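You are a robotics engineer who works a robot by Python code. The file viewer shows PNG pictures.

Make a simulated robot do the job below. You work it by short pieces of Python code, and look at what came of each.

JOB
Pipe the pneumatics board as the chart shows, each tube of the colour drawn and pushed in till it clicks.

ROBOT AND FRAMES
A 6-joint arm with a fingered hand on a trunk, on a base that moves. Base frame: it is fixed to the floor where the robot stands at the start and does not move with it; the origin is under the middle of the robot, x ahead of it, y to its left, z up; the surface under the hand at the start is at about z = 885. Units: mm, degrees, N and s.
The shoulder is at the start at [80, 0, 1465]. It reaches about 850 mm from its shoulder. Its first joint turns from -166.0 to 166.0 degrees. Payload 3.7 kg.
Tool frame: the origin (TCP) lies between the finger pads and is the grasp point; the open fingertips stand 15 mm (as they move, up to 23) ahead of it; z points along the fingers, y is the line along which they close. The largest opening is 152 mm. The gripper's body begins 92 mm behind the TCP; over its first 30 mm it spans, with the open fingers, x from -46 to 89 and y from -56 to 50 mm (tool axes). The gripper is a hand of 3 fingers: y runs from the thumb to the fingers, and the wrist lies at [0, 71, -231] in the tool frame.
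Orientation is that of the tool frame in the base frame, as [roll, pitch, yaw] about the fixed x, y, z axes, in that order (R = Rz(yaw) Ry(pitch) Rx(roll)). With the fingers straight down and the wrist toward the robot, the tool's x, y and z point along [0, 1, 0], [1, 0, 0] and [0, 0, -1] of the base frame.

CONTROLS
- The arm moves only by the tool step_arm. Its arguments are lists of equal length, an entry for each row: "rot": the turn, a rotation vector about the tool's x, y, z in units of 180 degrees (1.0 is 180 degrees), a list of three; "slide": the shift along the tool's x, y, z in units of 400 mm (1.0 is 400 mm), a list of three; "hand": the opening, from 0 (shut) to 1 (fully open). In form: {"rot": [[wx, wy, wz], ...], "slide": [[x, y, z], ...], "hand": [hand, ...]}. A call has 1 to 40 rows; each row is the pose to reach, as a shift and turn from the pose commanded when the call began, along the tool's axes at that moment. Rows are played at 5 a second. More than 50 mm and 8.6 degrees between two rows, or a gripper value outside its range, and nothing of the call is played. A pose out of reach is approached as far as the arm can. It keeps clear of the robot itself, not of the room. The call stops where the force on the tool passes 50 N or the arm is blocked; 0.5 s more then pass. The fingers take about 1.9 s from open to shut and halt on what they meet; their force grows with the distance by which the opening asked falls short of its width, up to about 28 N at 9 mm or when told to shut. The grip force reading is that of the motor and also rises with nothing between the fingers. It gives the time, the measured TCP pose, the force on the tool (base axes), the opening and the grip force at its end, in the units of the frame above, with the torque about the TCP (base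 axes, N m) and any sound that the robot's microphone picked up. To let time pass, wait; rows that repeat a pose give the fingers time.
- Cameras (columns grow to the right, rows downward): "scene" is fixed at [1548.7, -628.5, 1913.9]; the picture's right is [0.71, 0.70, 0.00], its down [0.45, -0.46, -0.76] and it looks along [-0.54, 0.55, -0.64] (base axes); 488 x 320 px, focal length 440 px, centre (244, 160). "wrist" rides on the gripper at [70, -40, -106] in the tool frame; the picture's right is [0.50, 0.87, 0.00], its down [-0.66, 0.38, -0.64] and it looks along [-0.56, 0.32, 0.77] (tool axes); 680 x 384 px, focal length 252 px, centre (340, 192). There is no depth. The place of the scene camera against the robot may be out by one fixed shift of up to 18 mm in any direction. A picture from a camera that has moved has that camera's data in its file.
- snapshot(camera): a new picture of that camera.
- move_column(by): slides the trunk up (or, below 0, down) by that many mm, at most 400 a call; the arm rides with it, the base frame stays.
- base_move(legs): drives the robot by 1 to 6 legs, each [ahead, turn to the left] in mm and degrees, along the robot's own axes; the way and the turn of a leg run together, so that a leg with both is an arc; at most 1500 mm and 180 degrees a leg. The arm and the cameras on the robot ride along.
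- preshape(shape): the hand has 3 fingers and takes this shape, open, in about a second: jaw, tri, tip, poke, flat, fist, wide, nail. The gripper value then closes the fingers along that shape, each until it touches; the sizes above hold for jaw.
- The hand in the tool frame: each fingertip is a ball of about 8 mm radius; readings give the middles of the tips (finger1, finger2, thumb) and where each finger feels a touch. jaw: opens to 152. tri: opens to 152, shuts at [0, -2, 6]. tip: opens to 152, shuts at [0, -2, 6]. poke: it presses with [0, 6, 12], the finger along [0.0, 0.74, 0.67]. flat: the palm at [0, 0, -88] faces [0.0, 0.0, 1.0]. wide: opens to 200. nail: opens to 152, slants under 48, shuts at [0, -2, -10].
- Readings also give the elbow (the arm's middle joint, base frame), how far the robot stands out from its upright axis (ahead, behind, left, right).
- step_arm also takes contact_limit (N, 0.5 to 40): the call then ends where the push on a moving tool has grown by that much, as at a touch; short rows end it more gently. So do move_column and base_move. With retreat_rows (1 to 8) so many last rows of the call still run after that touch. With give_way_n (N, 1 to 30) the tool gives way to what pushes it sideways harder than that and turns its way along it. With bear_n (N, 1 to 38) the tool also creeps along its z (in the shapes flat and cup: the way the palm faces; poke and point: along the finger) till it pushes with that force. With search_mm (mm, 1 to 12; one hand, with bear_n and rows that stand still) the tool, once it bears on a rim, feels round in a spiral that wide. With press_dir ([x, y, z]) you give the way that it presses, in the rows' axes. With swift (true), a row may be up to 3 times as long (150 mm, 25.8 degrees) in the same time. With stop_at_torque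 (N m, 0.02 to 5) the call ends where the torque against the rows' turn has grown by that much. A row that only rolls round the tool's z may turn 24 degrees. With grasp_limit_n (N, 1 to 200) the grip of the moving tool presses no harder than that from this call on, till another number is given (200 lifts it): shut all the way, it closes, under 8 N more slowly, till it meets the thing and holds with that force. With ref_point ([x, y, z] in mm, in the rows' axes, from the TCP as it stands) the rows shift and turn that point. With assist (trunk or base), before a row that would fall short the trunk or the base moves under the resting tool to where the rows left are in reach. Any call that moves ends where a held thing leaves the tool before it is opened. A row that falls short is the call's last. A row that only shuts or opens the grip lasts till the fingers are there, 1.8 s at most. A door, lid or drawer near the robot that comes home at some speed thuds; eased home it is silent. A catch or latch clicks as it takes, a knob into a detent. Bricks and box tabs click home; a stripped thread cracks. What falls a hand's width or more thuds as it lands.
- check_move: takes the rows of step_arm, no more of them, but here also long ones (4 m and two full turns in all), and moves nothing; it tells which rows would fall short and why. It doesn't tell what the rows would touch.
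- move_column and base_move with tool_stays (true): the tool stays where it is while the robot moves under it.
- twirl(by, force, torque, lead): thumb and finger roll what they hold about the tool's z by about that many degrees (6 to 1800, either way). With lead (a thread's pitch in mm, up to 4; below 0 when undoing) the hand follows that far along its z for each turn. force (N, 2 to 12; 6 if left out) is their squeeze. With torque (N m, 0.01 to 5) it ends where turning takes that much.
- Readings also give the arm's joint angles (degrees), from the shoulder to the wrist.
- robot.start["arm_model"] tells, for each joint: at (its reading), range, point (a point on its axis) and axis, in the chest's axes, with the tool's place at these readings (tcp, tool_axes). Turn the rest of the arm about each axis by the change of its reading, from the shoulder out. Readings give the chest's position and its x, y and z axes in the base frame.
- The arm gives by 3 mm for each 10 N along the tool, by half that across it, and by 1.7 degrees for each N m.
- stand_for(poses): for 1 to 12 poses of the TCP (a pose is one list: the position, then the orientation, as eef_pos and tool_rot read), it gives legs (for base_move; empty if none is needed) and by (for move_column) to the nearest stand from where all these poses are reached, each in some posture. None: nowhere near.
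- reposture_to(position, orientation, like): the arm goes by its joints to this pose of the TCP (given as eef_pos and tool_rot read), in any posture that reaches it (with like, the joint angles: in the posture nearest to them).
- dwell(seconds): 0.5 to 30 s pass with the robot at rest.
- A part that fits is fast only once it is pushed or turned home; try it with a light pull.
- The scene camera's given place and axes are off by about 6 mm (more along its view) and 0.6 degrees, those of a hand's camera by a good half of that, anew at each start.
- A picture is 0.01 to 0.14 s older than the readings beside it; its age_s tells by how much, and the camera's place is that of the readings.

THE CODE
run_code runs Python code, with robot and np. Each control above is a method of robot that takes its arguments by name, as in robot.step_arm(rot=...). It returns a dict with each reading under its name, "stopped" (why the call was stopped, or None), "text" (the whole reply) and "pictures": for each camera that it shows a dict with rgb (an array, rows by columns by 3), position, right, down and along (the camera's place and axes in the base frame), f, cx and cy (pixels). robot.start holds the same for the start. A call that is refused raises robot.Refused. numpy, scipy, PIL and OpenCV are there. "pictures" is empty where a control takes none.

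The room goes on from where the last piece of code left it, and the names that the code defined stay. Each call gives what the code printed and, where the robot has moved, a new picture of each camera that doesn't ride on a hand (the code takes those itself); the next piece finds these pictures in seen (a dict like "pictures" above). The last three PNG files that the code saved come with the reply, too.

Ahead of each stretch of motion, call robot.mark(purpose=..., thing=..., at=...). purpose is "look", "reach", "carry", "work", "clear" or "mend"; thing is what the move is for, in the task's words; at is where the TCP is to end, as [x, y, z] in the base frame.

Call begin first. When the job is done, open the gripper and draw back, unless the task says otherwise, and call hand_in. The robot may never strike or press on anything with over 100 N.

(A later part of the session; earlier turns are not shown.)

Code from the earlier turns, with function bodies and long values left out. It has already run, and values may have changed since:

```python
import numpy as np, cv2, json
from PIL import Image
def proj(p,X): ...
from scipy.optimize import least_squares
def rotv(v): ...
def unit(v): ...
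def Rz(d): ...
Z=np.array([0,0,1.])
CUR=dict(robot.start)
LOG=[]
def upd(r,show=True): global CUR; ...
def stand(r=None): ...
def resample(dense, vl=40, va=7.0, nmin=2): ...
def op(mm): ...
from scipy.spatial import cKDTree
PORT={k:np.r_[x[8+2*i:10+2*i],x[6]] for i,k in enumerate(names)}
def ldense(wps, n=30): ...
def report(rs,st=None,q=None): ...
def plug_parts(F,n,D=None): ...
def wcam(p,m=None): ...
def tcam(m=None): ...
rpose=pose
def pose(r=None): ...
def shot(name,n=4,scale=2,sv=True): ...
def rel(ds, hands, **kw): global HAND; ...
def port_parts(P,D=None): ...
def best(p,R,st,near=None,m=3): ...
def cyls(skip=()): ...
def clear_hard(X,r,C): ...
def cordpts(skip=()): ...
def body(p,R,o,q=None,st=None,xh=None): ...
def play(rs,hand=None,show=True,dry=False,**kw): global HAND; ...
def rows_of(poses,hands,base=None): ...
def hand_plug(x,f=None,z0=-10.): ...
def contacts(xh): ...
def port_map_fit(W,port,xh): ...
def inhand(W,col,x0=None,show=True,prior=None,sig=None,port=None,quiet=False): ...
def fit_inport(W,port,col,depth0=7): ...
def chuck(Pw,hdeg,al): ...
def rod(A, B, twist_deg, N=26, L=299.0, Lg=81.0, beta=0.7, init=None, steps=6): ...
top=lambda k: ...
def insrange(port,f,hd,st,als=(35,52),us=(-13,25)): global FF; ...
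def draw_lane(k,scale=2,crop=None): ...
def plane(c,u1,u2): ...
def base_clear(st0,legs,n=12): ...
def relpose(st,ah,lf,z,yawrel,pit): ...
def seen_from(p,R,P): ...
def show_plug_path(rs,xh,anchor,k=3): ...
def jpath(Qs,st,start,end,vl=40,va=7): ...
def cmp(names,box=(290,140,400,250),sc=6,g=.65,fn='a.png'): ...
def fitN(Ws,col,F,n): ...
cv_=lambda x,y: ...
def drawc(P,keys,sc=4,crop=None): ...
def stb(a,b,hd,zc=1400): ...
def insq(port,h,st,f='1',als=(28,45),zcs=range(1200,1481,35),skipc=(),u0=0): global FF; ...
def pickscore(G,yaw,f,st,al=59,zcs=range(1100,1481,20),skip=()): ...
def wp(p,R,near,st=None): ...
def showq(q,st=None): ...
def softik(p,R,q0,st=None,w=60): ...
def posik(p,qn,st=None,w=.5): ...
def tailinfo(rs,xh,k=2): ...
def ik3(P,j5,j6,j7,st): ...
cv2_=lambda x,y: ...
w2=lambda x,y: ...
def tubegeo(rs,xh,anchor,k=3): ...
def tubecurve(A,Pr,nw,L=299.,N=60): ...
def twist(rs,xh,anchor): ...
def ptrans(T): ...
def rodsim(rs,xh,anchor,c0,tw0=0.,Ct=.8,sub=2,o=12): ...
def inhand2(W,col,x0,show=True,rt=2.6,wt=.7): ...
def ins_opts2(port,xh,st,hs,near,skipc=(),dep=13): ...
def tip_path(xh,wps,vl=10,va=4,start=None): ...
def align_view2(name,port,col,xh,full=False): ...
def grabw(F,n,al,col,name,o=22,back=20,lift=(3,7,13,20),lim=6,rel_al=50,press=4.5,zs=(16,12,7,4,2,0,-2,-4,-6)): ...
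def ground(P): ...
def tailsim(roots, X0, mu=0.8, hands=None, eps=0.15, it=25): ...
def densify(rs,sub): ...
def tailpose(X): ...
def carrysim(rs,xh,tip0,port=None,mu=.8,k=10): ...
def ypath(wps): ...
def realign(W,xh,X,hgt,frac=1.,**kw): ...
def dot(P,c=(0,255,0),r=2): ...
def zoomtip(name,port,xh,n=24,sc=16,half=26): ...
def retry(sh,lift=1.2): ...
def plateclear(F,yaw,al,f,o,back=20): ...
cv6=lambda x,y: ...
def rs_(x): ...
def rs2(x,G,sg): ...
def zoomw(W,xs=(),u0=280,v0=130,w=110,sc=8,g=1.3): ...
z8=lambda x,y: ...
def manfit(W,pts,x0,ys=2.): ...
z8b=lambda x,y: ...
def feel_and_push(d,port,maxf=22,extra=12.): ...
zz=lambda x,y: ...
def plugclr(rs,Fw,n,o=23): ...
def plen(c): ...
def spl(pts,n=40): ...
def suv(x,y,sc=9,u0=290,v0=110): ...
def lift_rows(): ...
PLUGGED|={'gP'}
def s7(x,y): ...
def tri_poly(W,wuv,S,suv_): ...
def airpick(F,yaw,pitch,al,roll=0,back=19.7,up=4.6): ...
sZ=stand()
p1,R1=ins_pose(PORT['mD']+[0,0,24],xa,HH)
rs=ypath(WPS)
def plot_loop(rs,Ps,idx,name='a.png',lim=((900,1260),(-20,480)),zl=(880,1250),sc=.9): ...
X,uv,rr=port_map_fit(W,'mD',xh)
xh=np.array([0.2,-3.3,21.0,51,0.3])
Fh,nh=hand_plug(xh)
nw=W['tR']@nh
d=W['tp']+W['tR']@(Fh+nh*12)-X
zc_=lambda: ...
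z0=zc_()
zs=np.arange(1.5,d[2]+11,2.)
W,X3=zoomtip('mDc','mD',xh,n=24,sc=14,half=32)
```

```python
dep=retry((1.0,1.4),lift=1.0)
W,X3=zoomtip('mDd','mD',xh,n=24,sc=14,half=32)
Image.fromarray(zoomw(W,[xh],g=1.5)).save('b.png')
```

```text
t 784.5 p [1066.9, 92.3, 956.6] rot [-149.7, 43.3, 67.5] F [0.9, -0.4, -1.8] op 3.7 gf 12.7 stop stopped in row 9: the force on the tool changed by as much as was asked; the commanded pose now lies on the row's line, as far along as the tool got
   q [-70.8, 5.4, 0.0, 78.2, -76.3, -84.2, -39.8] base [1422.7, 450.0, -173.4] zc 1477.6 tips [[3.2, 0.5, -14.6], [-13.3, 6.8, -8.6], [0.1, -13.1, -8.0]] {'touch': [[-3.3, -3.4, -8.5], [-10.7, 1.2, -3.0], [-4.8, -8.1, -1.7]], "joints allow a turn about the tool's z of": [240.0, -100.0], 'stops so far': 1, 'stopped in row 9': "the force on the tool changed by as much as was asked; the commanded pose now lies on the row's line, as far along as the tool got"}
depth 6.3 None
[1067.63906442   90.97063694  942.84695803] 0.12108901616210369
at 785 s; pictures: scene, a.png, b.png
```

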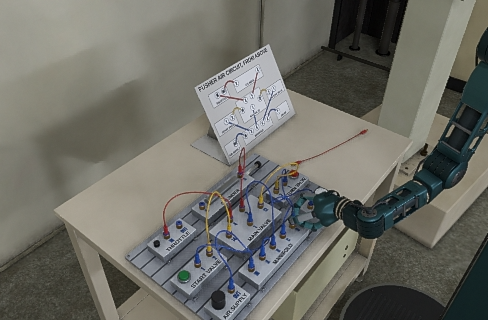

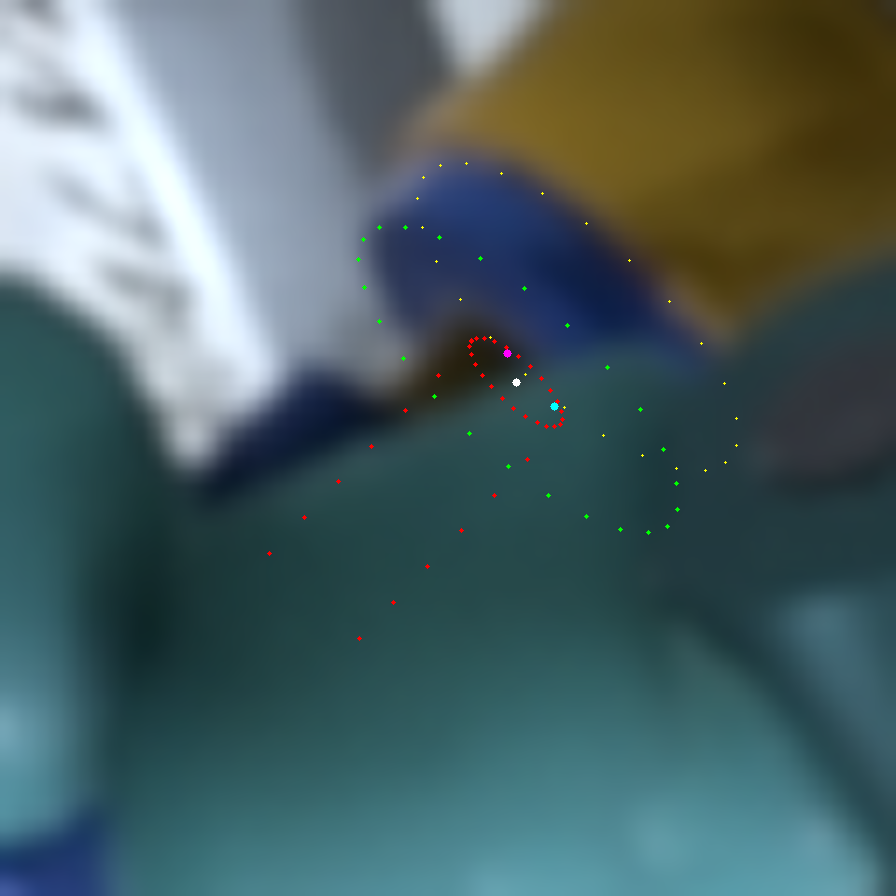

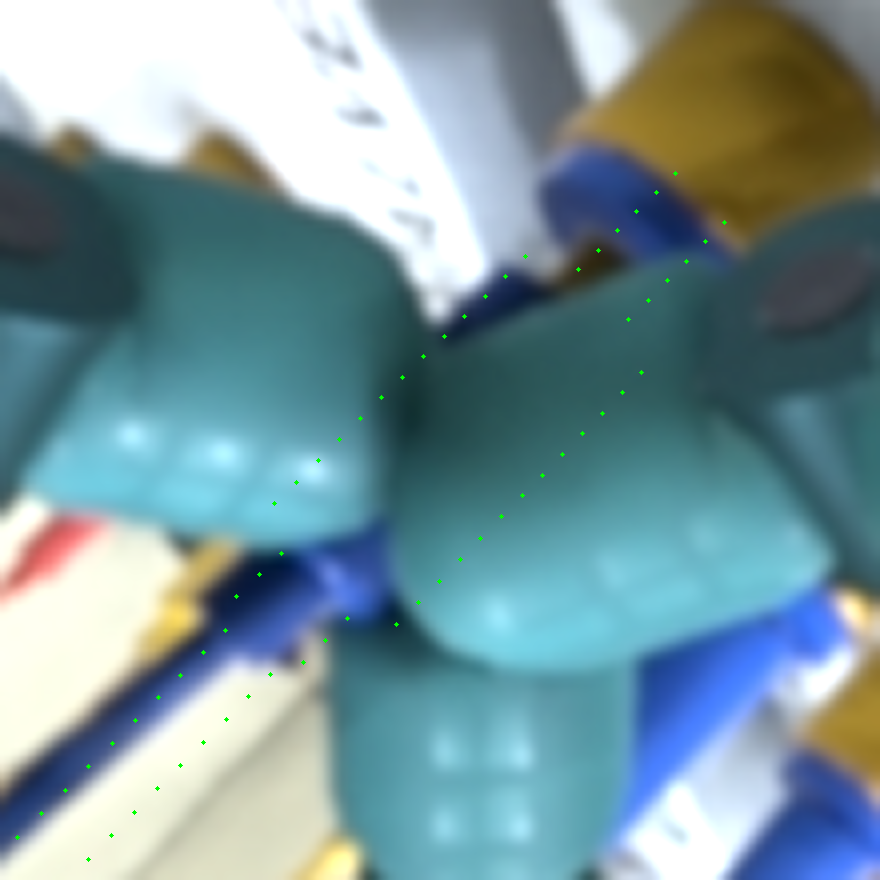

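```python
Pw=np.array([1067.0,91.0,960.3]);Fw=np.array([1067.,91,948.3]);nw=unit(np.array([.06,.02,-1]))
KD=cKDTree(cordpts());C=cyls(skip=('mD',))
for hf,af in ((232,16),(236,16),(232,20)):
    p_,R_=chuck(Pw,hf,af);pm,Rm=chuck(Pw+[1.2,1.2,0],(206+hf*2)/3,36)
    rs=resample(ldense([pose(),(pm,Rm),(p_,R_)]),10,6.5);report(rs)
    print(np.round(plugclr(rs,Fw,nw),1).tolist())
    cl=[]
    for pp,RR in rs+[(p_-[0,0,7],R_)]:
        q=best(pp,RR,stand());X_,r_=body(pp,RR,22 if pp[2]>952 else 9,q,stand());cl.append((round(clear_hard(X_,r_,C).min()),round((KD.query(X_)[0]-r_).min())))
    print(cl)
```

```text
rows 9 err 0.0 margin 33.0 J4min 81.0 |J6|min 68.0 dq 10 elbow z 1137 chart 328 qend [ -55.   10.    0.   93.  -41.  -74. -104.]
[3.3, 3.7, 3.6, 3.4, 3.3, 3.5, 3.9, 4.2, 4.4]
[(4, 5), (6, -1), (9, -9), (12, -4), (12, 2), (10, 6), (9, 9), (8, 10), (8, 10), (8, 6)]
rows 9 err 0.0 margin 33.0 J4min 81.0 |J6|min 65.0 dq 10 elbow z 1137 chart 328 qend [ -54.    9.    0.   94.  -39.  -71. -108.]
[3.3, 3.8, 3.5, 3.2, 3.2, 3.4, 3.8, 4.2, 4.4]
[(4, 5), (6, -2), (9, -9), (12, -3), (13, 4), (12, 7), (11, 10), (11, 12), (10, 13), (10, 7)]
rows 8 err 0.0 margin 33.0 J4min 81.0 |J6|min 68.0 dq 10 elbow z 1137 chart 330 qend [ -55.    7.    0.   94.  -43.  -71. -100.]
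[3.3, 3.7, 3.6, 3.3, 3.3, 3.6, 4.0, 4.2]
[(4, 5), (7, -2), (10, -9), (12, -3), (11, 4), (10, 7), (10, 10), (9, 11), (10, 4)]
at 785 s; pictures: none, as the robot has not moved
```

```python
p_,R_=chuck(Pw,236,16);pm,Rm=chuck(Pw+[1.2,1.2,0],226,36)
robot.mark(purpose='mend',thing='blue tube end in port mD',at=p_.tolist())
r=rel([[0,0,-1],[0,0,-1]],[op(23),op(23)])
W=shot('mDe',8,sv=False);X,Fw,n=fit_inport(W,'mD','blue',depth0=6)
rs=resample(ldense([pose(),(pm,Rm),(p_,R_)]),10,6.5);pc=plugclr(rs,Fw,n);print(np.round(pc,1))
if Fw[2]<951.5 and abs(n[2])>.98 and min(pc)>0:
    r=play(rs,op(23),contact_limit=6)
    W=shot('mDf',16,sv=False)
    X,Fw,n=fit_inport(W,'mD','blue',depth0=6)
    print(W['tp'],Fw,n,'port in tool',W['tR'].T@(X+Z*17.7-W['tp']))
Image.fromarray(np.clip(W['rgb'].astype(float)*1.1,0,255).astype(np.uint8)).resize((1360,768)).save('b.png')
```

```text
t 785.4 p [1066.6, 93.7, 957.7] rot [-149.6, 43.4, 67.5] F [0.1, -0.8, 0.1] op 22.0 gf 0.1 stop None
   q [-70.6, 5.4, 0.0, 78.2, -76.3, -84.1, -39.7] base [1422.7, 450.0, -173.4] zc 1477.3 tips [[16.1, 9.0, -10.8], [-17.2, 10.1, -10.7], [0.2, -19.7, -10.0]] {"joints allow a turn about the tool's z of": [240.0, -100.0], 'stops so far': 1}
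 port [1066.3   90.2  942.6] depth 5.2 n [-0.023 -0.164 -0.986]
[2.6 1.8 1.5 1.7 2.3 3.1 4.1 4.8 5.1]
rows 9 err 0.0 margin 33.0 J4min 81.0 |J6|min 65.0 dq 10 elbow z 1136 chart 328 qend [ -54.    9.    0.   94.  -39.  -71. -108.]
t 787.6 p [1067.3, 89.0, 956.1] rot [-171.7, 13.7, 87.3] F [0.4, 1.0, 0.4] op 22.5 gf 0.2 stop None
   q [-54.4, 9.4, 0.0, 93.1, -39.1, -71.1, -108.1] base [1422.7, 450.0, -173.4] zc 1477.3 tips [[16.9, 9.9, -10.4], [-16.4, 10.2, -9.4], [-0.2, -18.6, -9.4]] {"joints allow a turn about the tool's z of": [80.0, -50.0], 'stops so far': 1}
 port [1066.2   90.6  942.6] depth 8.2 n [ 0.031  0.009 -0.999]
[1067.11138849   89.37837137  955.92451349] [1066.06798691   90.53323347  946.40322025] [ 0.03052788  0.00861951 -0.99949675] port in tool [ 0.05745    -1.63269801 -4.37797271]
at 788 s; pictures: scene, a.png, b.png
```

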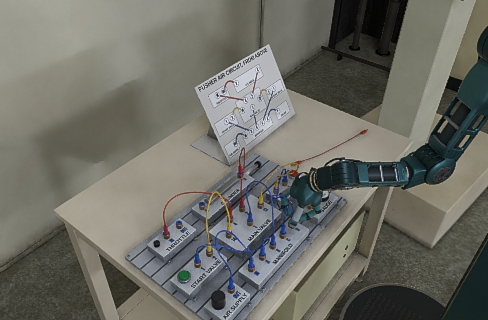

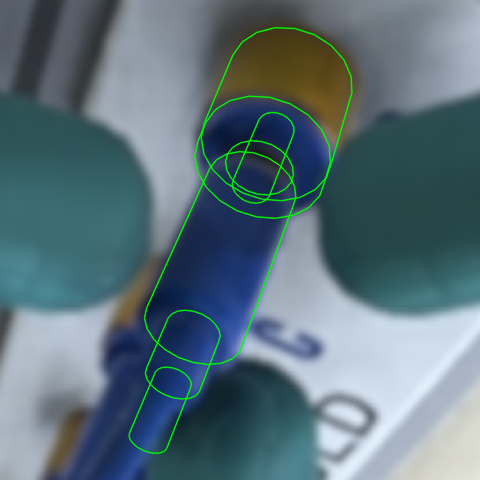

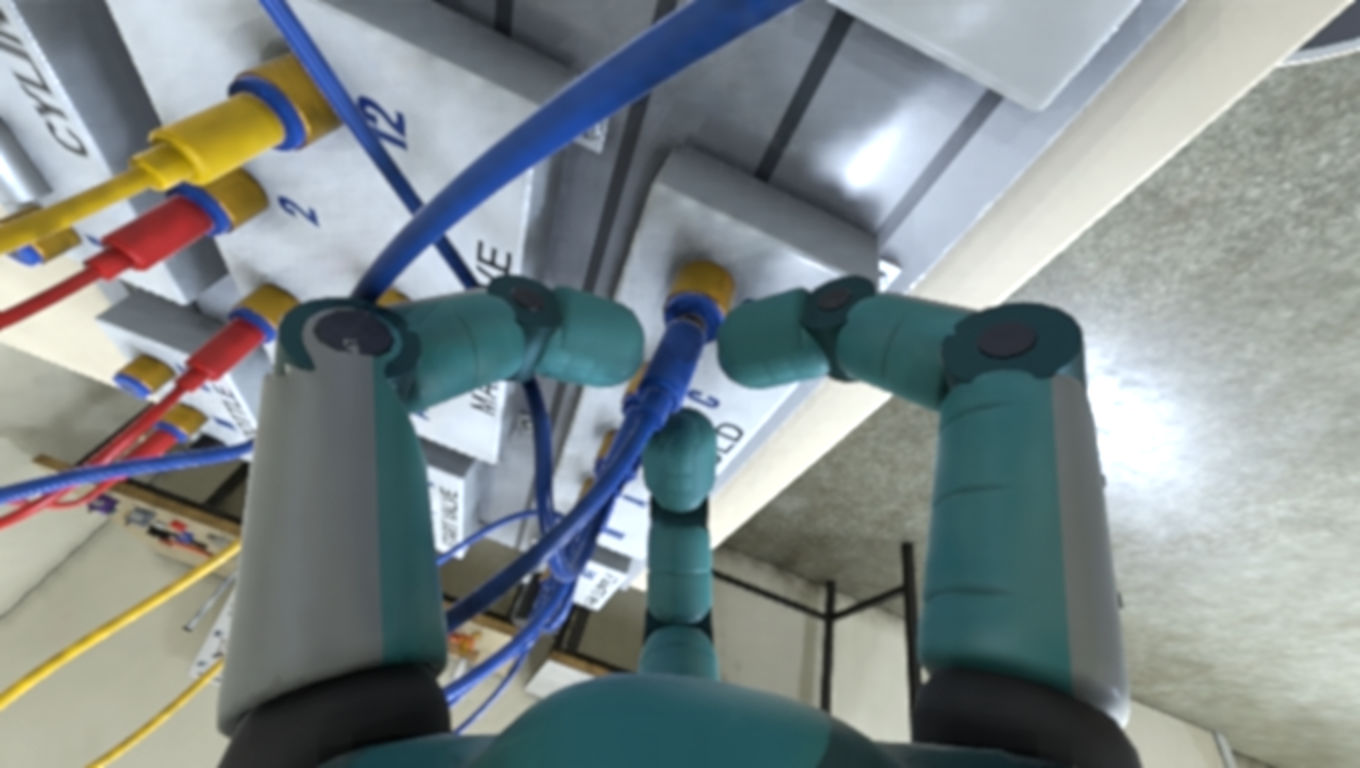

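```python
sh=W['tR']@np.array([1.2,-.9,0]);sh[2]=-.5;print(sh)
robot.mark(purpose='work',thing='blue tube end into port mD',at=(pose()[0]-[0,0,7]).tolist())
r=rel([sh]*2,[0,0],grasp_limit_n=22)
if r.get('touch') and all(t is not None for t in r['touch']):
    zs=np.arange(2,17.1,2.5)
    r=rel([[0,0,-z] for z in zs],[0]*len(zs),contact_limit=24)
    print(r.get('heard'),pose()[0])
    if 'snap' in str(r.get('heard')) and not r['stopped']:
        u=r['ft_force'][2]*.55
        r=rel([[0,0,u*.6],[0,0,u+2],[0,0,u+6.5],[0,0,u+6.5],[0,0,u+6.5]],[0]*5);print(r['mean force'],pose()[0])
```

```text
[-0.83343977  1.23694382 -0.5       ]
t 788.6 p [1066.9, 92.4, 955.4] rot [-171.8, 13.5, 87.1] F [1.3, 1.4, 0.7] op 7.7 gf 22.6 stop None
   q [-54.1, 9.2, 0.0, 93.0, -39.0, -70.8, -108.3] base [1422.7, 450.0, -173.4] zc 1477.3 tips [[9.7, 6.2, -8.6], [-12.4, 7.8, -10.4], [0.0, -11.5, -9.5]] {'touch': [[4.8, 3.5, -1.7], [-6.1, 3.9, -10.5], [-1.6, -6.3, -9.6]], "joints allow a turn about the tool's z of": [80.0, -50.0], 'stops so far': 1}
t 790.5 p [1065.9, 92.1, 947.0] rot [-171.7, 13.5, 87.2] F [4.5, 4.7, 14.8] op 8.1 gf 22.5 stop None
   q [-54.0, 9.5, 0.0, 90.7, -39.5, -69.2, -107.0] base [1422.7, 450.0, -173.4] zc 1477.1 tips [[9.7, 6.4, -11.5], [-10.9, 6.2, -9.5], [-0.6, -11.0, -11.7]] {'touch': [[5.2, 2.6, -2.8], [-6.9, 3.4, -8.8], [-0.7, -5.9, -10.3]], "joints allow a turn about the tool's z of": [90.0, -50.0], 'heard': 'snap', 'stops so far': 1}
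snap [1066.98924588   91.78133881  947.18420367]
t 791.5 p [1065.8, 92.5, 949.4] rot [-172.1, 12.9, 87.2] F [1.8, 2.3, -2.5] op 5.8 gf 22.0 stop None
   q [-54.0, 9.5, 0.0, 91.7, -38.9, -70.5, -108.1] base [1422.6, 450.0, -173.4] zc 1477.0 tips [[9.5, 5.8, -9.8], [-10.9, 6.2, -9.5], [0.5, -11.2, -10.4]] {'mean force': [2.38, 1.87, -1.02], 'touch': [[4.7, 2.8, -1.9], [-7.4, 3.0, -9.2], [-1.3, -5.8, -10.6]], "joints allow a turn about the tool's z of": [80.0, -50.0], 'stops so far': 1}
[2.38, 1.87, -1.02] [1065.94235301   92.3109377   947.77037302]
at 792 s; pictures: scene
```

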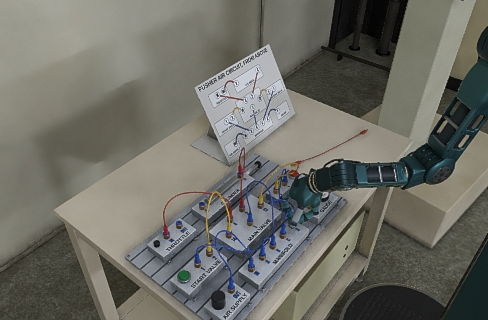

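```python
r=rel([[.4,.4,2.5],[.7,.7,4.5],[.7,.7,4.5],[.7,.7,4.5]],[0]*4);print(r['mean force'],pose()[0])
PLUGGED|={'mD'}
p,R=pose();Fw=np.array([1066.3,91,942.6]);C=cyls(skip=('mD',));KD=cKDTree(cordpts())
def relpath(ds,o,Fw,port):
    C=cyls(skip=(port,));KD=cKDTree(cordpts());p,R=pose();ds=np.array(ds,float);t=np.arange(0,len(ds)-1+.01,.25);D=np.c_[[np.interp(t,range(len(ds)),ds[:,i]) for i in range(3)]].T
    print('plug',np.round(plugclr([(p+x,R) for x in D[4:]],Fw,-Z,o),1).tolist());out=[]
    for x in ds:
        q=best(p+x,R,stand());X_,r_=body(p+x,R,o,q,stand());c=clear_hard(X_,r_,C);k=KD.query(X_)[0]-r_;out.append((round(c.min()),int(c.argmin()),round(k.min()),int(k.argmin())))
    print(out);report([(p+x,R) for x in ds])
ds=[(0,0,-1.5),(0,0,-.5),(4,4,1),(14,12,3),(32,20,7),(58,22,15),(86,20,34)]
relpath(ds,26,Fw,'mD')
```

```text
t 792.7 p [1067.2, 93.0, 957.3] rot [-171.9, 13.3, 87.2] F [2.6, 3.1, -3.1] op 4.8 gf 21.9 stop None
   q [-54.1, 9.4, 0.0, 93.4, -38.8, -71.5, -108.9] base [1422.7, 450.0, -173.4] zc 1477.6 tips [[9.5, 5.8, -9.8], [-11.8, 5.7, -8.8], [0.5, -11.2, -10.4]] {'mean force': [2.63, 3.05, -2.18], 'touch': [[4.8, 2.9, -2.5], [-7.1, 3.2, -8.7], [-0.5, -5.4, -9.4]], "joints allow a turn about the tool's z of": [80.0, -50.0], 'stops so far': 1}
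[2.63, 3.05, -2.18] [1066.7323337    93.56662089  956.77660046]
plug [5.0, 4.9, 4.9, 5.1, 5.2, 4.7, 4.7, 5.2, 6.4, 7.9, 10.4, 13.7, 17.4, 18.7, 20.0, 22.6, 26.2, 30.9, 36.6, 43.0, 50.0]
[(12, 20, 13, 7), (13, 20, 14, 7), (18, 20, 12, 6), (31, 20, 3, 4), (37, 9, -3, 4), (51, 9, 22, 5), (74, 0, 52, 5)]
rows 7 err 0.0 margin 28.0 J4min 94.0 |J6|min 71.0 dq 6 elbow z 1137 chart 327 qend [ -66.    1.    0.  111.  -43.  -87. -106.]
at 793 s; pictures: scene
```

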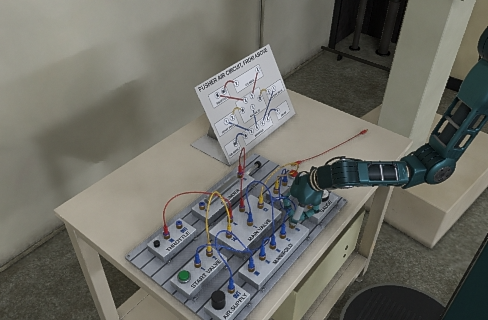

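```python
W2=shot('mDg',24,sv=False)
def seatview(Wk,P0,u0=300,v0=130,w=90,sc=9,dz=0):
    cam=wcam(Wk)
    raw=np.clip(cv2.resize(Wk['rgb'][v0:v0+w,u0:u0+w].astype(np.float32),None,fx=sc,fy=sc,interpolation=cv2.INTER_CUBIC)*1.5,0,255).astype(np.uint8).copy()
    for Q in list(port_parts(P0))+list(plug_parts(P0+Z*dz,-Z))[1:]:
        uv=np.array([proj(cam,x) for x in Q]);hh=cv2.convexHull(((uv-[u0,v0]+.5)*sc).astype(np.int32));cv2.polylines(raw,[hh],True,(0,255,0),1)
    return raw
P0=np.array([1066.4,90.8,942.6])
Image.fromarray(np.hstack([seatview(W2,P0),seatview(W2,P0,dz=7)])).save('a.png')
p,R=pose()
for t in CUR['fingertips']: print('tip',(p+R@np.array(t)).round(1))
for t in CUR['touch']: print('touch',(p+R@np.array(t)).round(1))
print(LOG[-1]['text'][-600:])
```

```text
tip [1074.4  104.5  963.3]
tip [1073.1   83.6  967.2]
tip [1057.3   97.2  968.2]
touch [1070.2   98.5  957.7]
touch [1070.9   88.3  966.4]
touch [1062.8   95.6  966.7]
g: 4.8
gripper_force: 21.9
shape: nail
fingertips: [[9.5, 5.8, -9.8], [-11.8, 5.7, -8.8], [0.5, -11.2, -10.4]]
touch: [[4.8, 2.9, -2.5], [-7.1, 3.2, -8.7], [-0.5, -5.4, -9.4]]
joint angles: [-54.1, 9.4, 0.0, 93.4, -38.8, -71.5, -108.9]
elbow: [1299.5, 364.1, 1144.5]
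joints allow a turn about the tool's z of: [80.0, -50.0]
trunk travel left (down, up): [-838.0, 2.0]
robot x, y, heading: [1422.7, 450.0, -173.4]
stands out: [458.0, 268.0, 378.0, 304.0]
chest position: [1427.7, 454.3, 1477.6]
chest axes: [[-0.9942, -0.1074, 0.0008], [0.1074, -0.9942, 0.0007], [0.0007, 0.0007, 1.0]]
stops so far: 1
at 793 s; pictures: a.png
```

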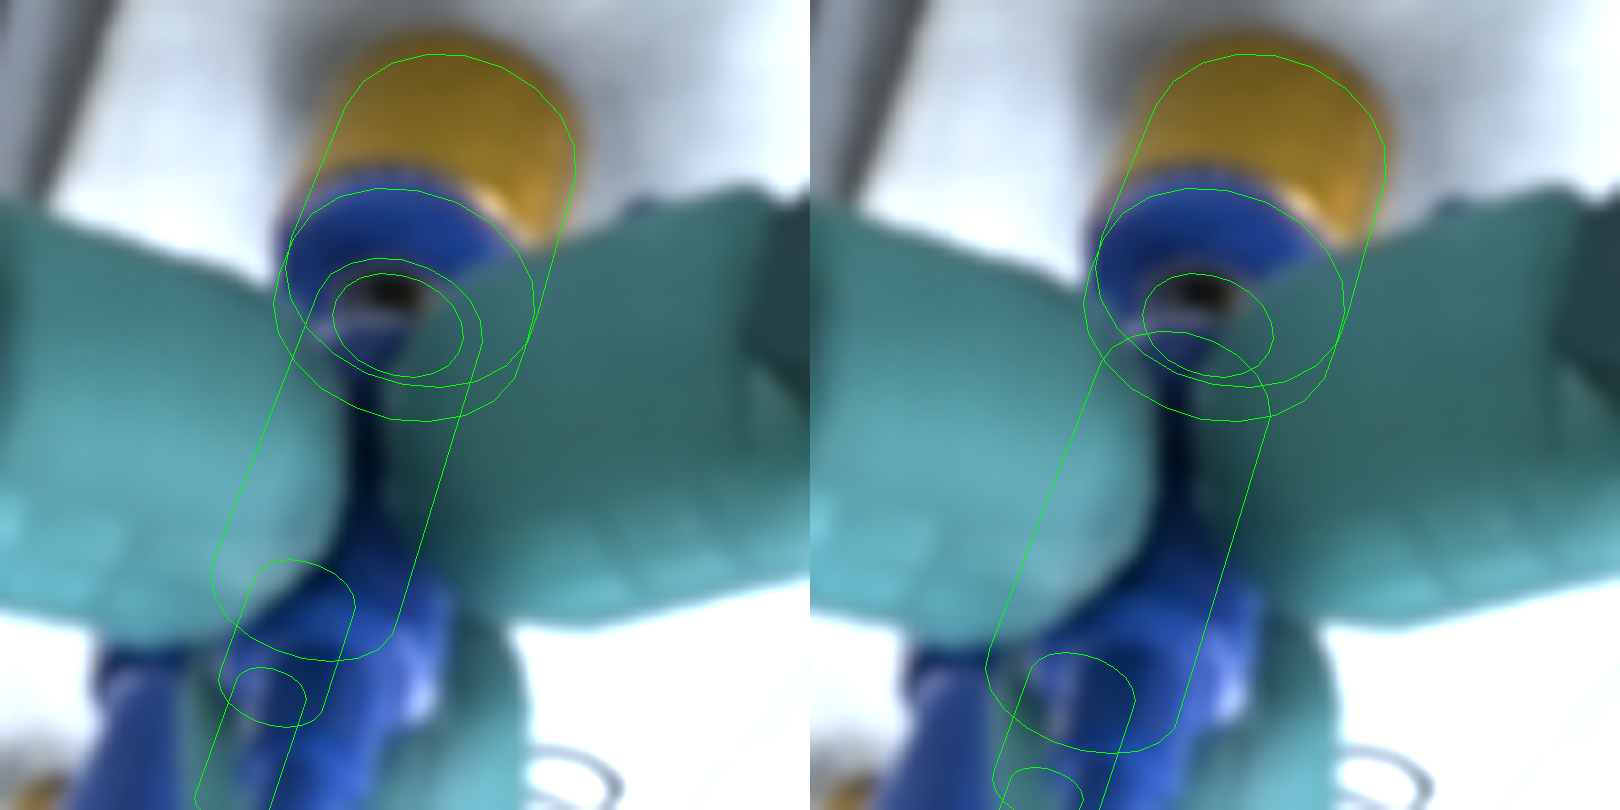

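```python
for i,l in enumerate(LOG):
    if 'snap' in str(l.get('heard')):
        P=np.array(l['eef_pos']);k=min(PORT,key=lambda k:np.linalg.norm(PORT[k][:2]-P[:2]))
        print(k,l['clock'],'z',P[2],'F',l['ft_force'][2],'|',[(m['eef_pos'][2],m['ft_force'][2],(m.get('mean force') or [0,0,None])[2],m['opening']) for m in LOG[i+1:i+7] if m['eef_pos'][2]<P[2]+14 and m['opening']<16])
print([ (l['clock'],l.get('heard')) for l in LOG if l.get('heard') and 'snap' not in str(l.get('heard'))])
```

```text
st2 73.8 z 948.2 F 16.2 | [(949.2, -6.4, -6.23, 7.8)]
m14 101.3 z 946.7 F 9.4 | [(947.2, -4.9, -4.35, 7.2), (893.0, 5.3, 5.83, 8.3)]
thIN 142.6 z 948.7 F 12.8 | [(951.8, -8.6, -8.57, 6.0), (893.0, 5.1, 3.98, 9.3)]
m4 183.1 z 949.6 F 12.1 | [(950.0, -1.7, -0.95, 11.2), (950.9, -6.1, -6.36, 11.2)]
m1 218.9 z 949.7 F 16.8 | [(950.0, 1.2, 1.5, 6.3), (951.2, -5.5, -6.44, 5.9)]
mB 283.9 z 952.6 F 16.5 | [(953.9, 2.9, None, 9.7), (954.9, 0.2, 0.17, 8.0), (961.5, 0.6, -0.19, 6.3), (950.3, -0.7, 0.02, 8.6), (952.5, -8.0, -7.97, 7.2)]
st1 321.9 z 949.4 F 14.0 | [(949.7, -4.7, None, 9.4), (889.7, 7.2, 8.04, 12.8)]
mIN 370.7 z 950.0 F 11.9 | [(951.7, -0.9, None, 9.7), (953.2, -7.7, -7.71, 9.0)]
mA 412.1 z 949.9 F 17.6 | [(949.8, 2.4, None, 5.4), (952.2, -7.7, -8.46, 4.8)]
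aOUT 440.6 z 948.6 F 11.3 | [(949.3, -1.5, None, 9.3), (950.2, -6.9, -6.78, 8.6)]
cyB 496.4 z 950.8 F 10.1 | [(951.1, 0.5, None, 11.9), (953.9, -8.7, -8.64, 10.9)]
m2 540.2 z 965.1 F 10.5 | [(965.0, 0.7, None, 2.0), (967.4, -6.5, -6.17, 0.1), (889.6, 8.3, 8.13, 12.7)]
re2 587.5 z 951.2 F 11.9 | [(951.7, -1.9, None, 10.0), (954.1, -7.4, -8.1, 9.2), (889.9, 3.9, None, 15.3)]
m12 622.3 z 951.1 F 12.5 | [(951.3, 4.0, None, 6.3), (952.7, -8.3, -7.74, 4.9)]
re1 667.9 z 950.4 F 16.6 | [(952.0, -3.9, None, 11.0), (952.1, -7.5, -6.56, 10.9), (891.5, 9.9, 9.33, 12.8)]
mC 710.9 z 949.1 F 16.3 | [(949.8, 0.3, None, 8.9), (950.3, 0.9, -0.08, 8.1), (953.3, -0.4, -2.33, 5.4)]
gP 755.0 z 950.5 F 22.3 | [(952.2, -3.0, -3.26, 4.9), (893.7, 0.8, 0.7, 10.0)]
mD 790.5 z 947.0 F 14.8 | [(949.4, -2.5, -1.02, 5.8), (957.3, -3.1, -2.18, 4.8)]
[(42.3, 'thud')]
at 793 s; pictures: none, as the robot has not moved
```

```python
robot.mark(purpose='mend',thing='blue tube end at port mD',at=(pose()[0]+[0,0,8]).tolist())
r=rel([[.3,.3,2],[.7,.7,4.5],[1,1,7.5],[1,1,7.5]],[0]*4,grasp_limit_n=14)
W=shot('mDh',24,sv=False)
Image.fromarray(np.hstack([seatview(W,P0,dz=15)])).save('a.png')
Image.fromarray(zoomw(W,[],g=1.6)).save('b.png');print(pose()[0])
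```

```text
t 793.8 p [1068.0, 92.0, 966.0] rot [-171.7, 13.5, 87.2] F [0.5, -0.3, 0.1] op 4.8 gf 10.2 stop None
   q [-54.2, 9.4, 0.0, 95.3, -38.5, -72.8, -109.9] base [1422.6, 450.0, -173.4] zc 1477.0 tips [[9.1, 5.4, -8.6], [-11.8, 5.7, -8.8], [0.5, -11.2, -10.4]] {'touch': [[4.1, 2.5, -4.6], [-7.0, 3.1, -9.0], [-1.1, -6.2, -10.0]], "joints allow a turn about the tool's z of": [70.0, -50.0], 'heard': 'pop', 'stops so far': 1}
[1067.80203063   92.5631603   964.96539837]
at 794 s; pictures: scene, a.png, b.png
```

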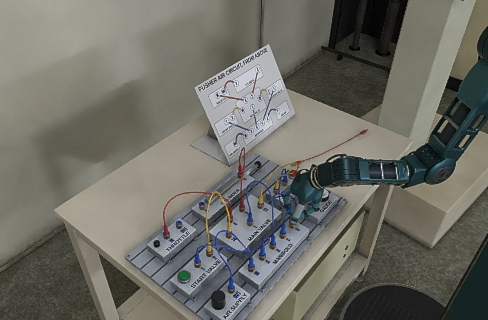

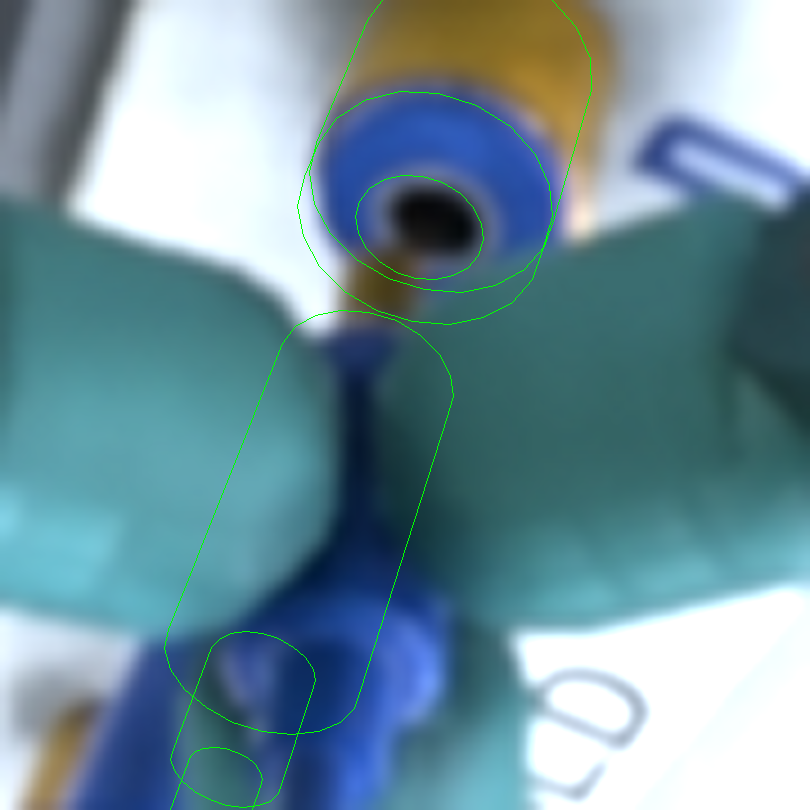

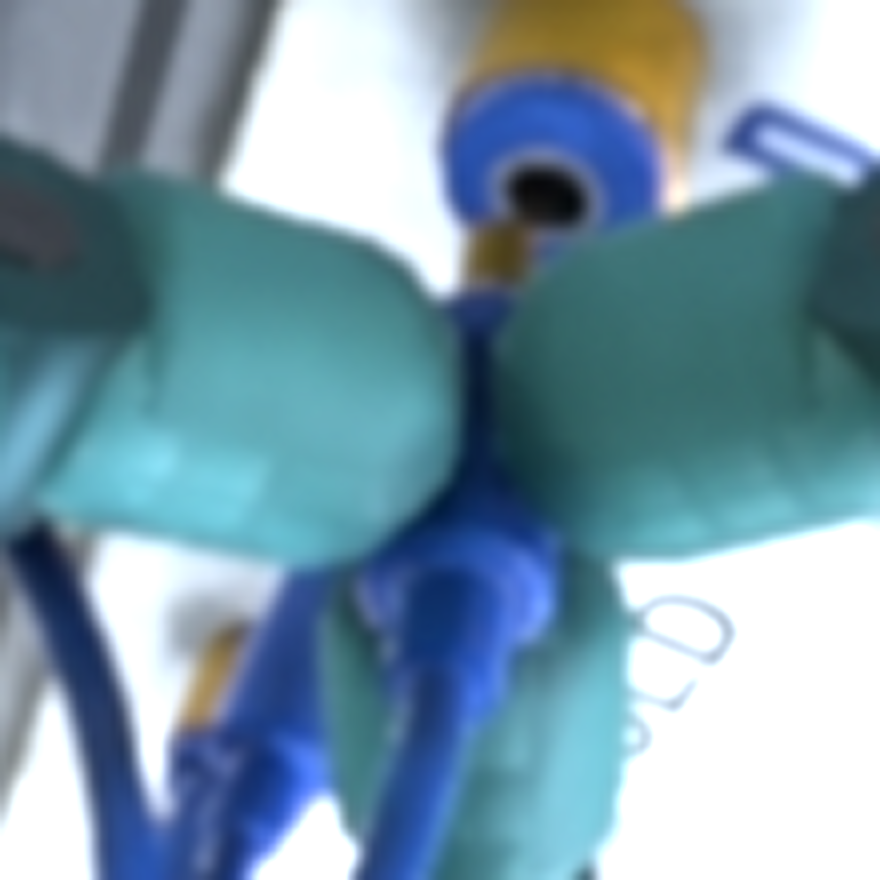

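```python
def z8(x,y,u0=280,v0=130,sc=8): return (u0+(x+.5)/sc-.5,v0+(y+.5)/sc-.5)
def manfit2(W,pts,x0):
    cam=tcam();TC=[np.array(t) for t in W['r']['touch'] if t is not None]
    def rs_(x):
        Fh,nh=hand_plug(x);sd=unit(np.cross(nh,Fh-cam['position']));o=[(proj(cam,Fh+nh*s+sd*l)-np.array(uv))/sg for s,l,uv,sg in pts]
        o.append([(np.linalg.norm(np.cross(t-Fh,nh))-5.6)/.7 for t in TC]);o.append([x[4]/4]);return np.concatenate(o)
    so=least_squares(rs_,x0);print(so.x.round(1),round(so.cost,1));return so.x
xc=manfit2(W,[(12,0,z8(502,243),1.),(-23.8,0,z8(457,592),1.),(-31,0,z8(446,685),1.)],np.array([0,6,17,4,0.]))
contacts(xc)
def outl(W,x,P0=None,u0=280,v0=130,w=110,sc=8,g=1.6):
    raw=np.clip(cv2.resize(W['rgb'][v0:v0+w,u0:u0+w].astype(np.float32),None,fx=sc,fy=sc,interpolation=cv2.INTER_CUBIC)*g,0,255).astype(np.uint8).copy()
    L=[(tcam(),Q) for Q in plug_parts(*hand_plug(x))]+([] if P0 is None else [(wcam(W),Q) for Q in port_parts(P0)])
    for cam,Q in L:
        uv=np.array([proj(cam,y) for y in Q]);hh=cv2.convexHull(((uv-[u0,v0]+.5)*sc).astype(np.int32));cv2.polylines(raw,[hh],True,(0,255,0),1)
    return raw
X,uv,rr=port_map_fit(W,'mD',xc);Fh,nh=hand_plug(xc);nw=W['tR']@nh;d=W['tp']+W['tR']@(Fh+nh*12)-X;print(X.round(1),rr,'tip-port',d.round(1),nw.round(3))
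Image.fromarray(outl(W,xc,X)).save('a.png')
```

```text
[ 0.7  5.1 17.9  6.1 -0.9] 0.7
 tips(along,lat,up) [[-14.7, -0.5, 12.3], [-16.9, 10.1, -5.6], [-17.9, -10.7, -3.2]] touch [[-11.3, -0.5, 6.1], [-16.7, 5.5, -2.7], [-17.5, -5.5, -2.1]]
[1067.5   91.4  942.2] 0.20559348713838096 tip-port [-1.7 -2.3  4. ] [-0.108 -0.129 -0.986]
at 794 s; pictures: a.png
```

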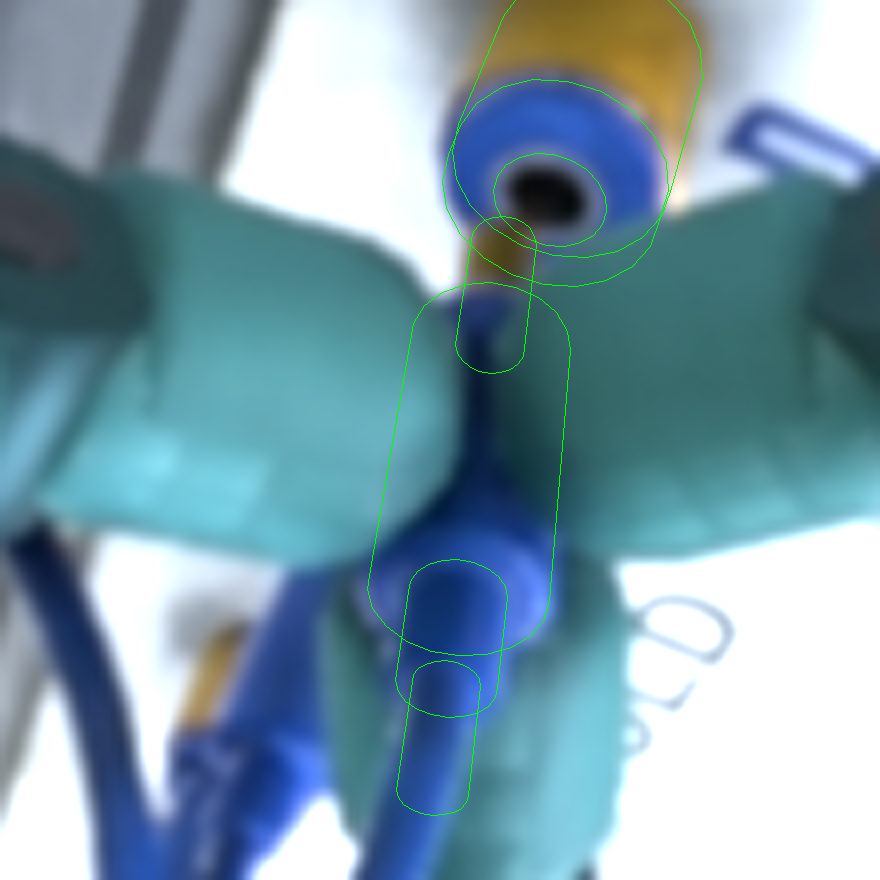

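```python
ins_opts2('mD',xc,stand(),(232,238,244,250,256),np.array(CUR['joint angles']),dep=13)
```

```text
232 [-54, 18, 0, 83, -40, -86, -102] [ -93. -108.] hard 1.0 21 {'B3': (33, 29), 'Y2': (28, 29), 'B5': (0, 4)}
238 [-54, 16, 0, 85, -38, -82, -108] [ -89. -114.] hard 4.0 21 {'Y2': (19, 20), 'B5': (5, 7)}
244 [-53, 15, 0, 87, -36, -78, -114] [ -86. -119.] hard 8.0 21 {'Y2': (10, 11), 'B5': (5, 10)}
250 [-52, 14, 0, 88, -33, -75, -120] [ -83. -125.] hard 11.0 20 {'Y2': (2, 3), 'B5': (4, 13)}
256 [-51, 13, 0, 89, -30, -72, -126] [ -80. -131.] hard 14.0 20 {'Y2': (-5, -4), 'B5': (4, 14)}
at 794 s; pictures: none, as the robot has not moved
```

```python
def reaim(W,x,X,hgt,dh=0,frac=1.,**kw):
    Fh,nh=hand_plug(x);p0,R0=W['tp'],W['tR'];nw=R0@nh;ax=np.cross(nw,-Z);ang=np.arcsin(np.linalg.norm(ax))*frac
    R1=Rz(dh)@rotv(unit(ax)*ang)@R0;t=Fh+nh*12;p1=X+Z*hgt-R1@t
    rs=tip_path(x,[(p1,R1)],10,4,start=(p0,R0));assert report(rs)
    return upd(robot.step_arm(**rows_of(rs,[0]*len(rs),(p0,R0)),**kw))
Xp=np.array([1067.1,91.6,942.5])
robot.mark(purpose='mend',thing='blue tube end at port mD',at=(pose()[0]).tolist())
reaim(W,xc,Xp,4.,dh=7,frac=1.,grasp_limit_n=20)
W=shot('mDi',24,sv=False)
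X,uv,rr=port_map_fit(W,'mD',xc);Fh,nh=hand_plug(xc);nw=W['tR']@nh;d=W['tp']+W['tR']@(Fh+nh*12)-X;print(X.round(1),rr,'tip-port',d.round(1),nw.round(3))
Image.fromarray(outl(W,xc,X)).save('a.png');Image.fromarray(zoomw(W,[],g=1.6)).save('b.png')
```

```text
rows 5 err 0.0 margin 38.0 J4min 92.0 |J6|min 74.0 dq 4 elbow z 1146 chart 328 qend [ -52.   14.    0.   92.  -32.  -77. -123.]
t 795.2 p [1067.9, 92.5, 966.1] rot [-177.8, 5.8, 93.4] F [-0.5, 0.9, 0.0] op 4.9 gf 14.1 stop None
   q [-51.9, 14.5, 0.0, 91.3, -31.2, -76.5, -123.8] base [1422.7, 450.0, -173.4] zc 1477.0 tips [[9.1, 5.4, -8.6], [-11.8, 5.7, -8.8], [0.5, -11.2, -10.4]] {'touch': [[4.1, 2.4, -5.0], [-6.9, 3.0, -8.8], [-0.5, -6.0, -8.9]], "joints allow a turn about the tool's z of": [70.0, -40.0], 'stops so far': 1}
[1065.7   90.8  942.3] 0.2520551289729889 tip-port [0.4 0.9 3.7] [ 0.002 -0.002 -1.   ]
at 795 s; pictures: scene, a.png, b.png
```

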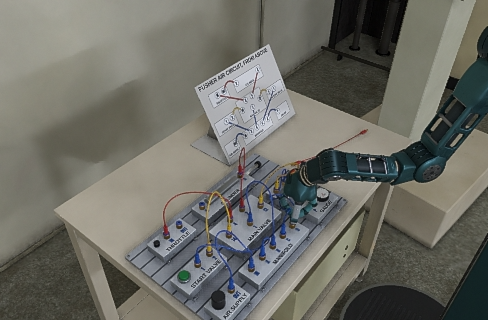

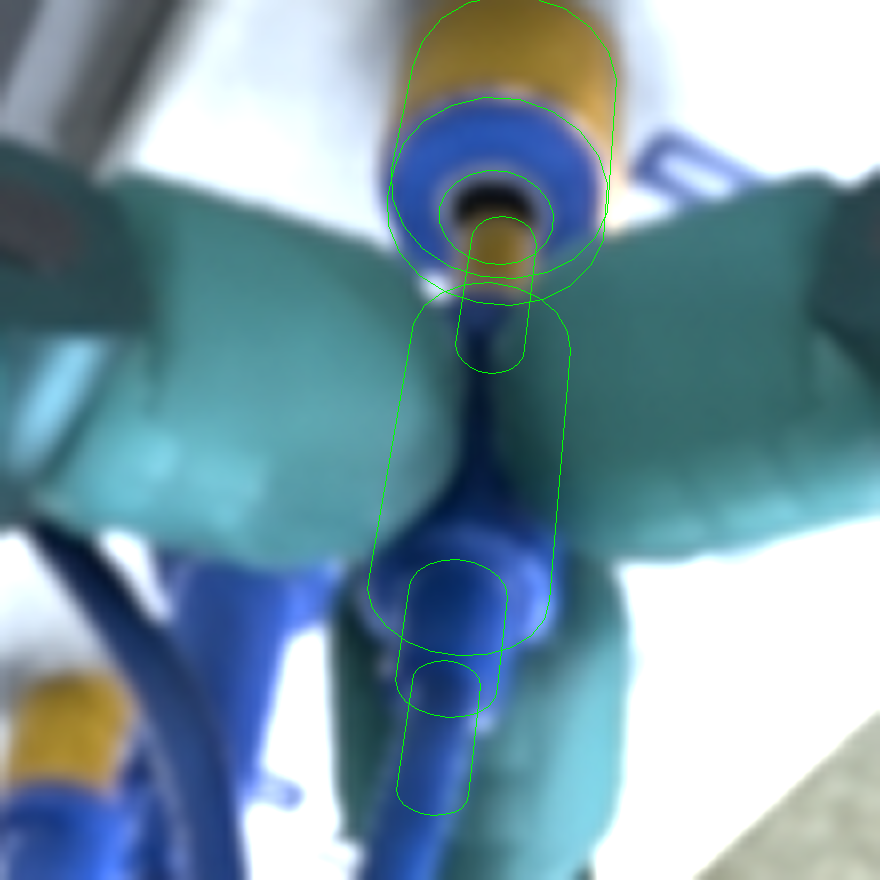

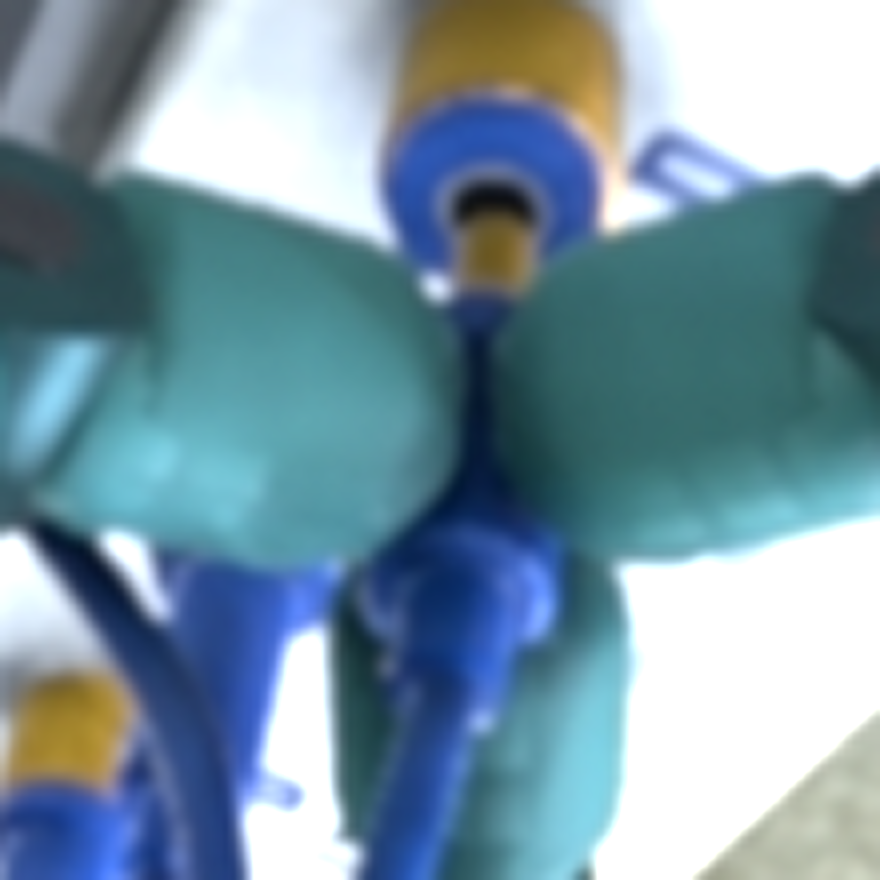

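```python
ok=feel_and_push(np.array([.5,.4,3.7]),'mD',maxf=24,extra=12.5);print(ok)
```

```text
t 797.2 p [1065.6, 93.1, 956.9] rot [-177.8, 5.8, 93.4] F [0.7, 0.7, -3.7] op 5.0 gf 20.0 stop stopped in row 7: the force on the tool changed by as much as was asked; the commanded pose now lies on the row's line, as far along as the tool got
   q [-51.8, 14.4, 0.0, 89.2, -31.4, -74.7, -122.7] base [1422.7, 450.0, -173.4] zc 1476.9 tips [[9.1, 5.4, -8.6], [-11.8, 5.7, -8.8], [0.5, -11.2, -10.4]] {'touch': [[3.9, 2.5, -4.4], [-6.7, 2.1, -7.4], [-0.9, -5.7, -7.8]], "joints allow a turn about the tool's z of": [70.0, -40.0], 'stops so far': 1, 'stopped in row 7': "the force on the tool changed by as much as was asked; the commanded pose now lies on the row's line, as far along as the tool got"}
  depth 5.2
t 799.5 p [1065.1, 92.4, 947.5] rot [-177.2, 6.3, 93.6] F [3.2, 3.1, 18.5] op 6.1 gf 19.6 stop None
   q [-51.9, 14.4, 0.0, 87.0, -32.0, -72.3, -121.2] base [1422.7, 450.0, -173.4] zc 1477.0 tips [[8.6, 4.8, -10.3], [-11.2, 5.7, -9.5], [0.5, -11.2, -10.4]] {'touch': [[4.2, 3.4, -4.1], [-6.6, 3.4, -6.8], [-0.8, -5.7, -7.7]], "joints allow a turn about the tool's z of": [90.0, -40.0], 'heard': 'snap', 'stops so far': 1}
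  depth 13.8 heard snap [0.04, -0.03, -0.02]
True
at 800 s; pictures: scene
```

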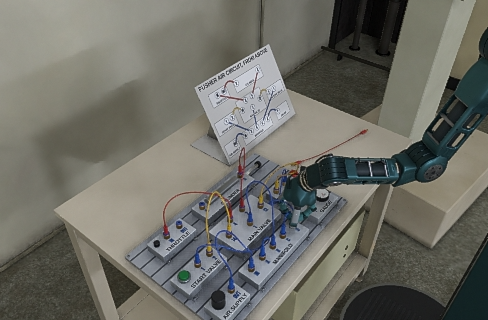

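```python
def pulltest(un,lim=7.,mx=11.):
    z0=pose()[0][2]
    if un>0: rel([[0,0,un*.6],[0,0,un]],[0,0])
    f0=CUR['ft_force'][2];zs=list(np.arange(1.5,mx+.1,1.5))
    r=rel([[0,0,z] for z in zs],[0]*len(zs),contact_limit=float(np.clip(lim+f0,3,12)))
    print('  PULL: start',f0,'stopped',bool(r['stopped']),'F',r['ft_force'][2],'rise',round(pose()[0][2]-z0,1),r.get('heard'));return r
r=pulltest(12.)
W=shot('mDj',16,sv=False);Image.fromarray(seatview(W,np.array([1066.2,91.6,942.6]))).save('a.png')
```

```text
t 800.4 p [1066.5, 92.8, 949.8] rot [-177.8, 5.7, 93.4] F [0.5, 0.4, -1.4] op 4.6 gf 16.3 stop None
   q [-51.9, 14.3, 0.0, 87.9, -31.7, -73.5, -121.9] base [1422.6, 450.0, -173.4] zc 1477.1 tips [[9.2, 5.1, -9.2], [-10.7, 6.9, -9.5], [0.5, -11.2, -10.4]] {'touch': [[4.2, 1.7, -4.2], [-7.8, 3.5, -7.9], [-0.7, -6.2, -9.2]], "joints allow a turn about the tool's z of": [80.0, -40.0], 'stops so far': 1}
t 801.7 p [1066.6, 92.3, 951.5] rot [-177.8, 5.7, 93.4] F [2.3, 1.7, -2.1] op 3.6 gf 19.9 stop stopped in row 4: the force on the tool changed by as much as was asked; the commanded pose now lies on the row's line, as far along as the tool got
   q [-51.8, 14.3, 0.0, 88.1, -31.7, -73.6, -122.0] base [1422.7, 450.0, -173.4] zc 1477.4 tips [[9.2, 5.1, -9.2], [-10.7, 6.9, -9.5], [-0.3, -10.6, -8.7]] {'touch': [[4.3, 3.1, -3.4], [-6.8, 3.3, -8.4], [-1.2, -6.1, -8.2]], "joints allow a turn about the tool's z of": [80.0, -40.0], 'stops so far': 1, 'stopped in row 4': "the force on the tool changed by as much as was asked; the commanded pose now lies on the row's line, as far along as the tool got"}
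  PULL: start -1.4 stopped True F -2.1 rise 1.1 None
at 802 s; pictures: scene, a.png
```

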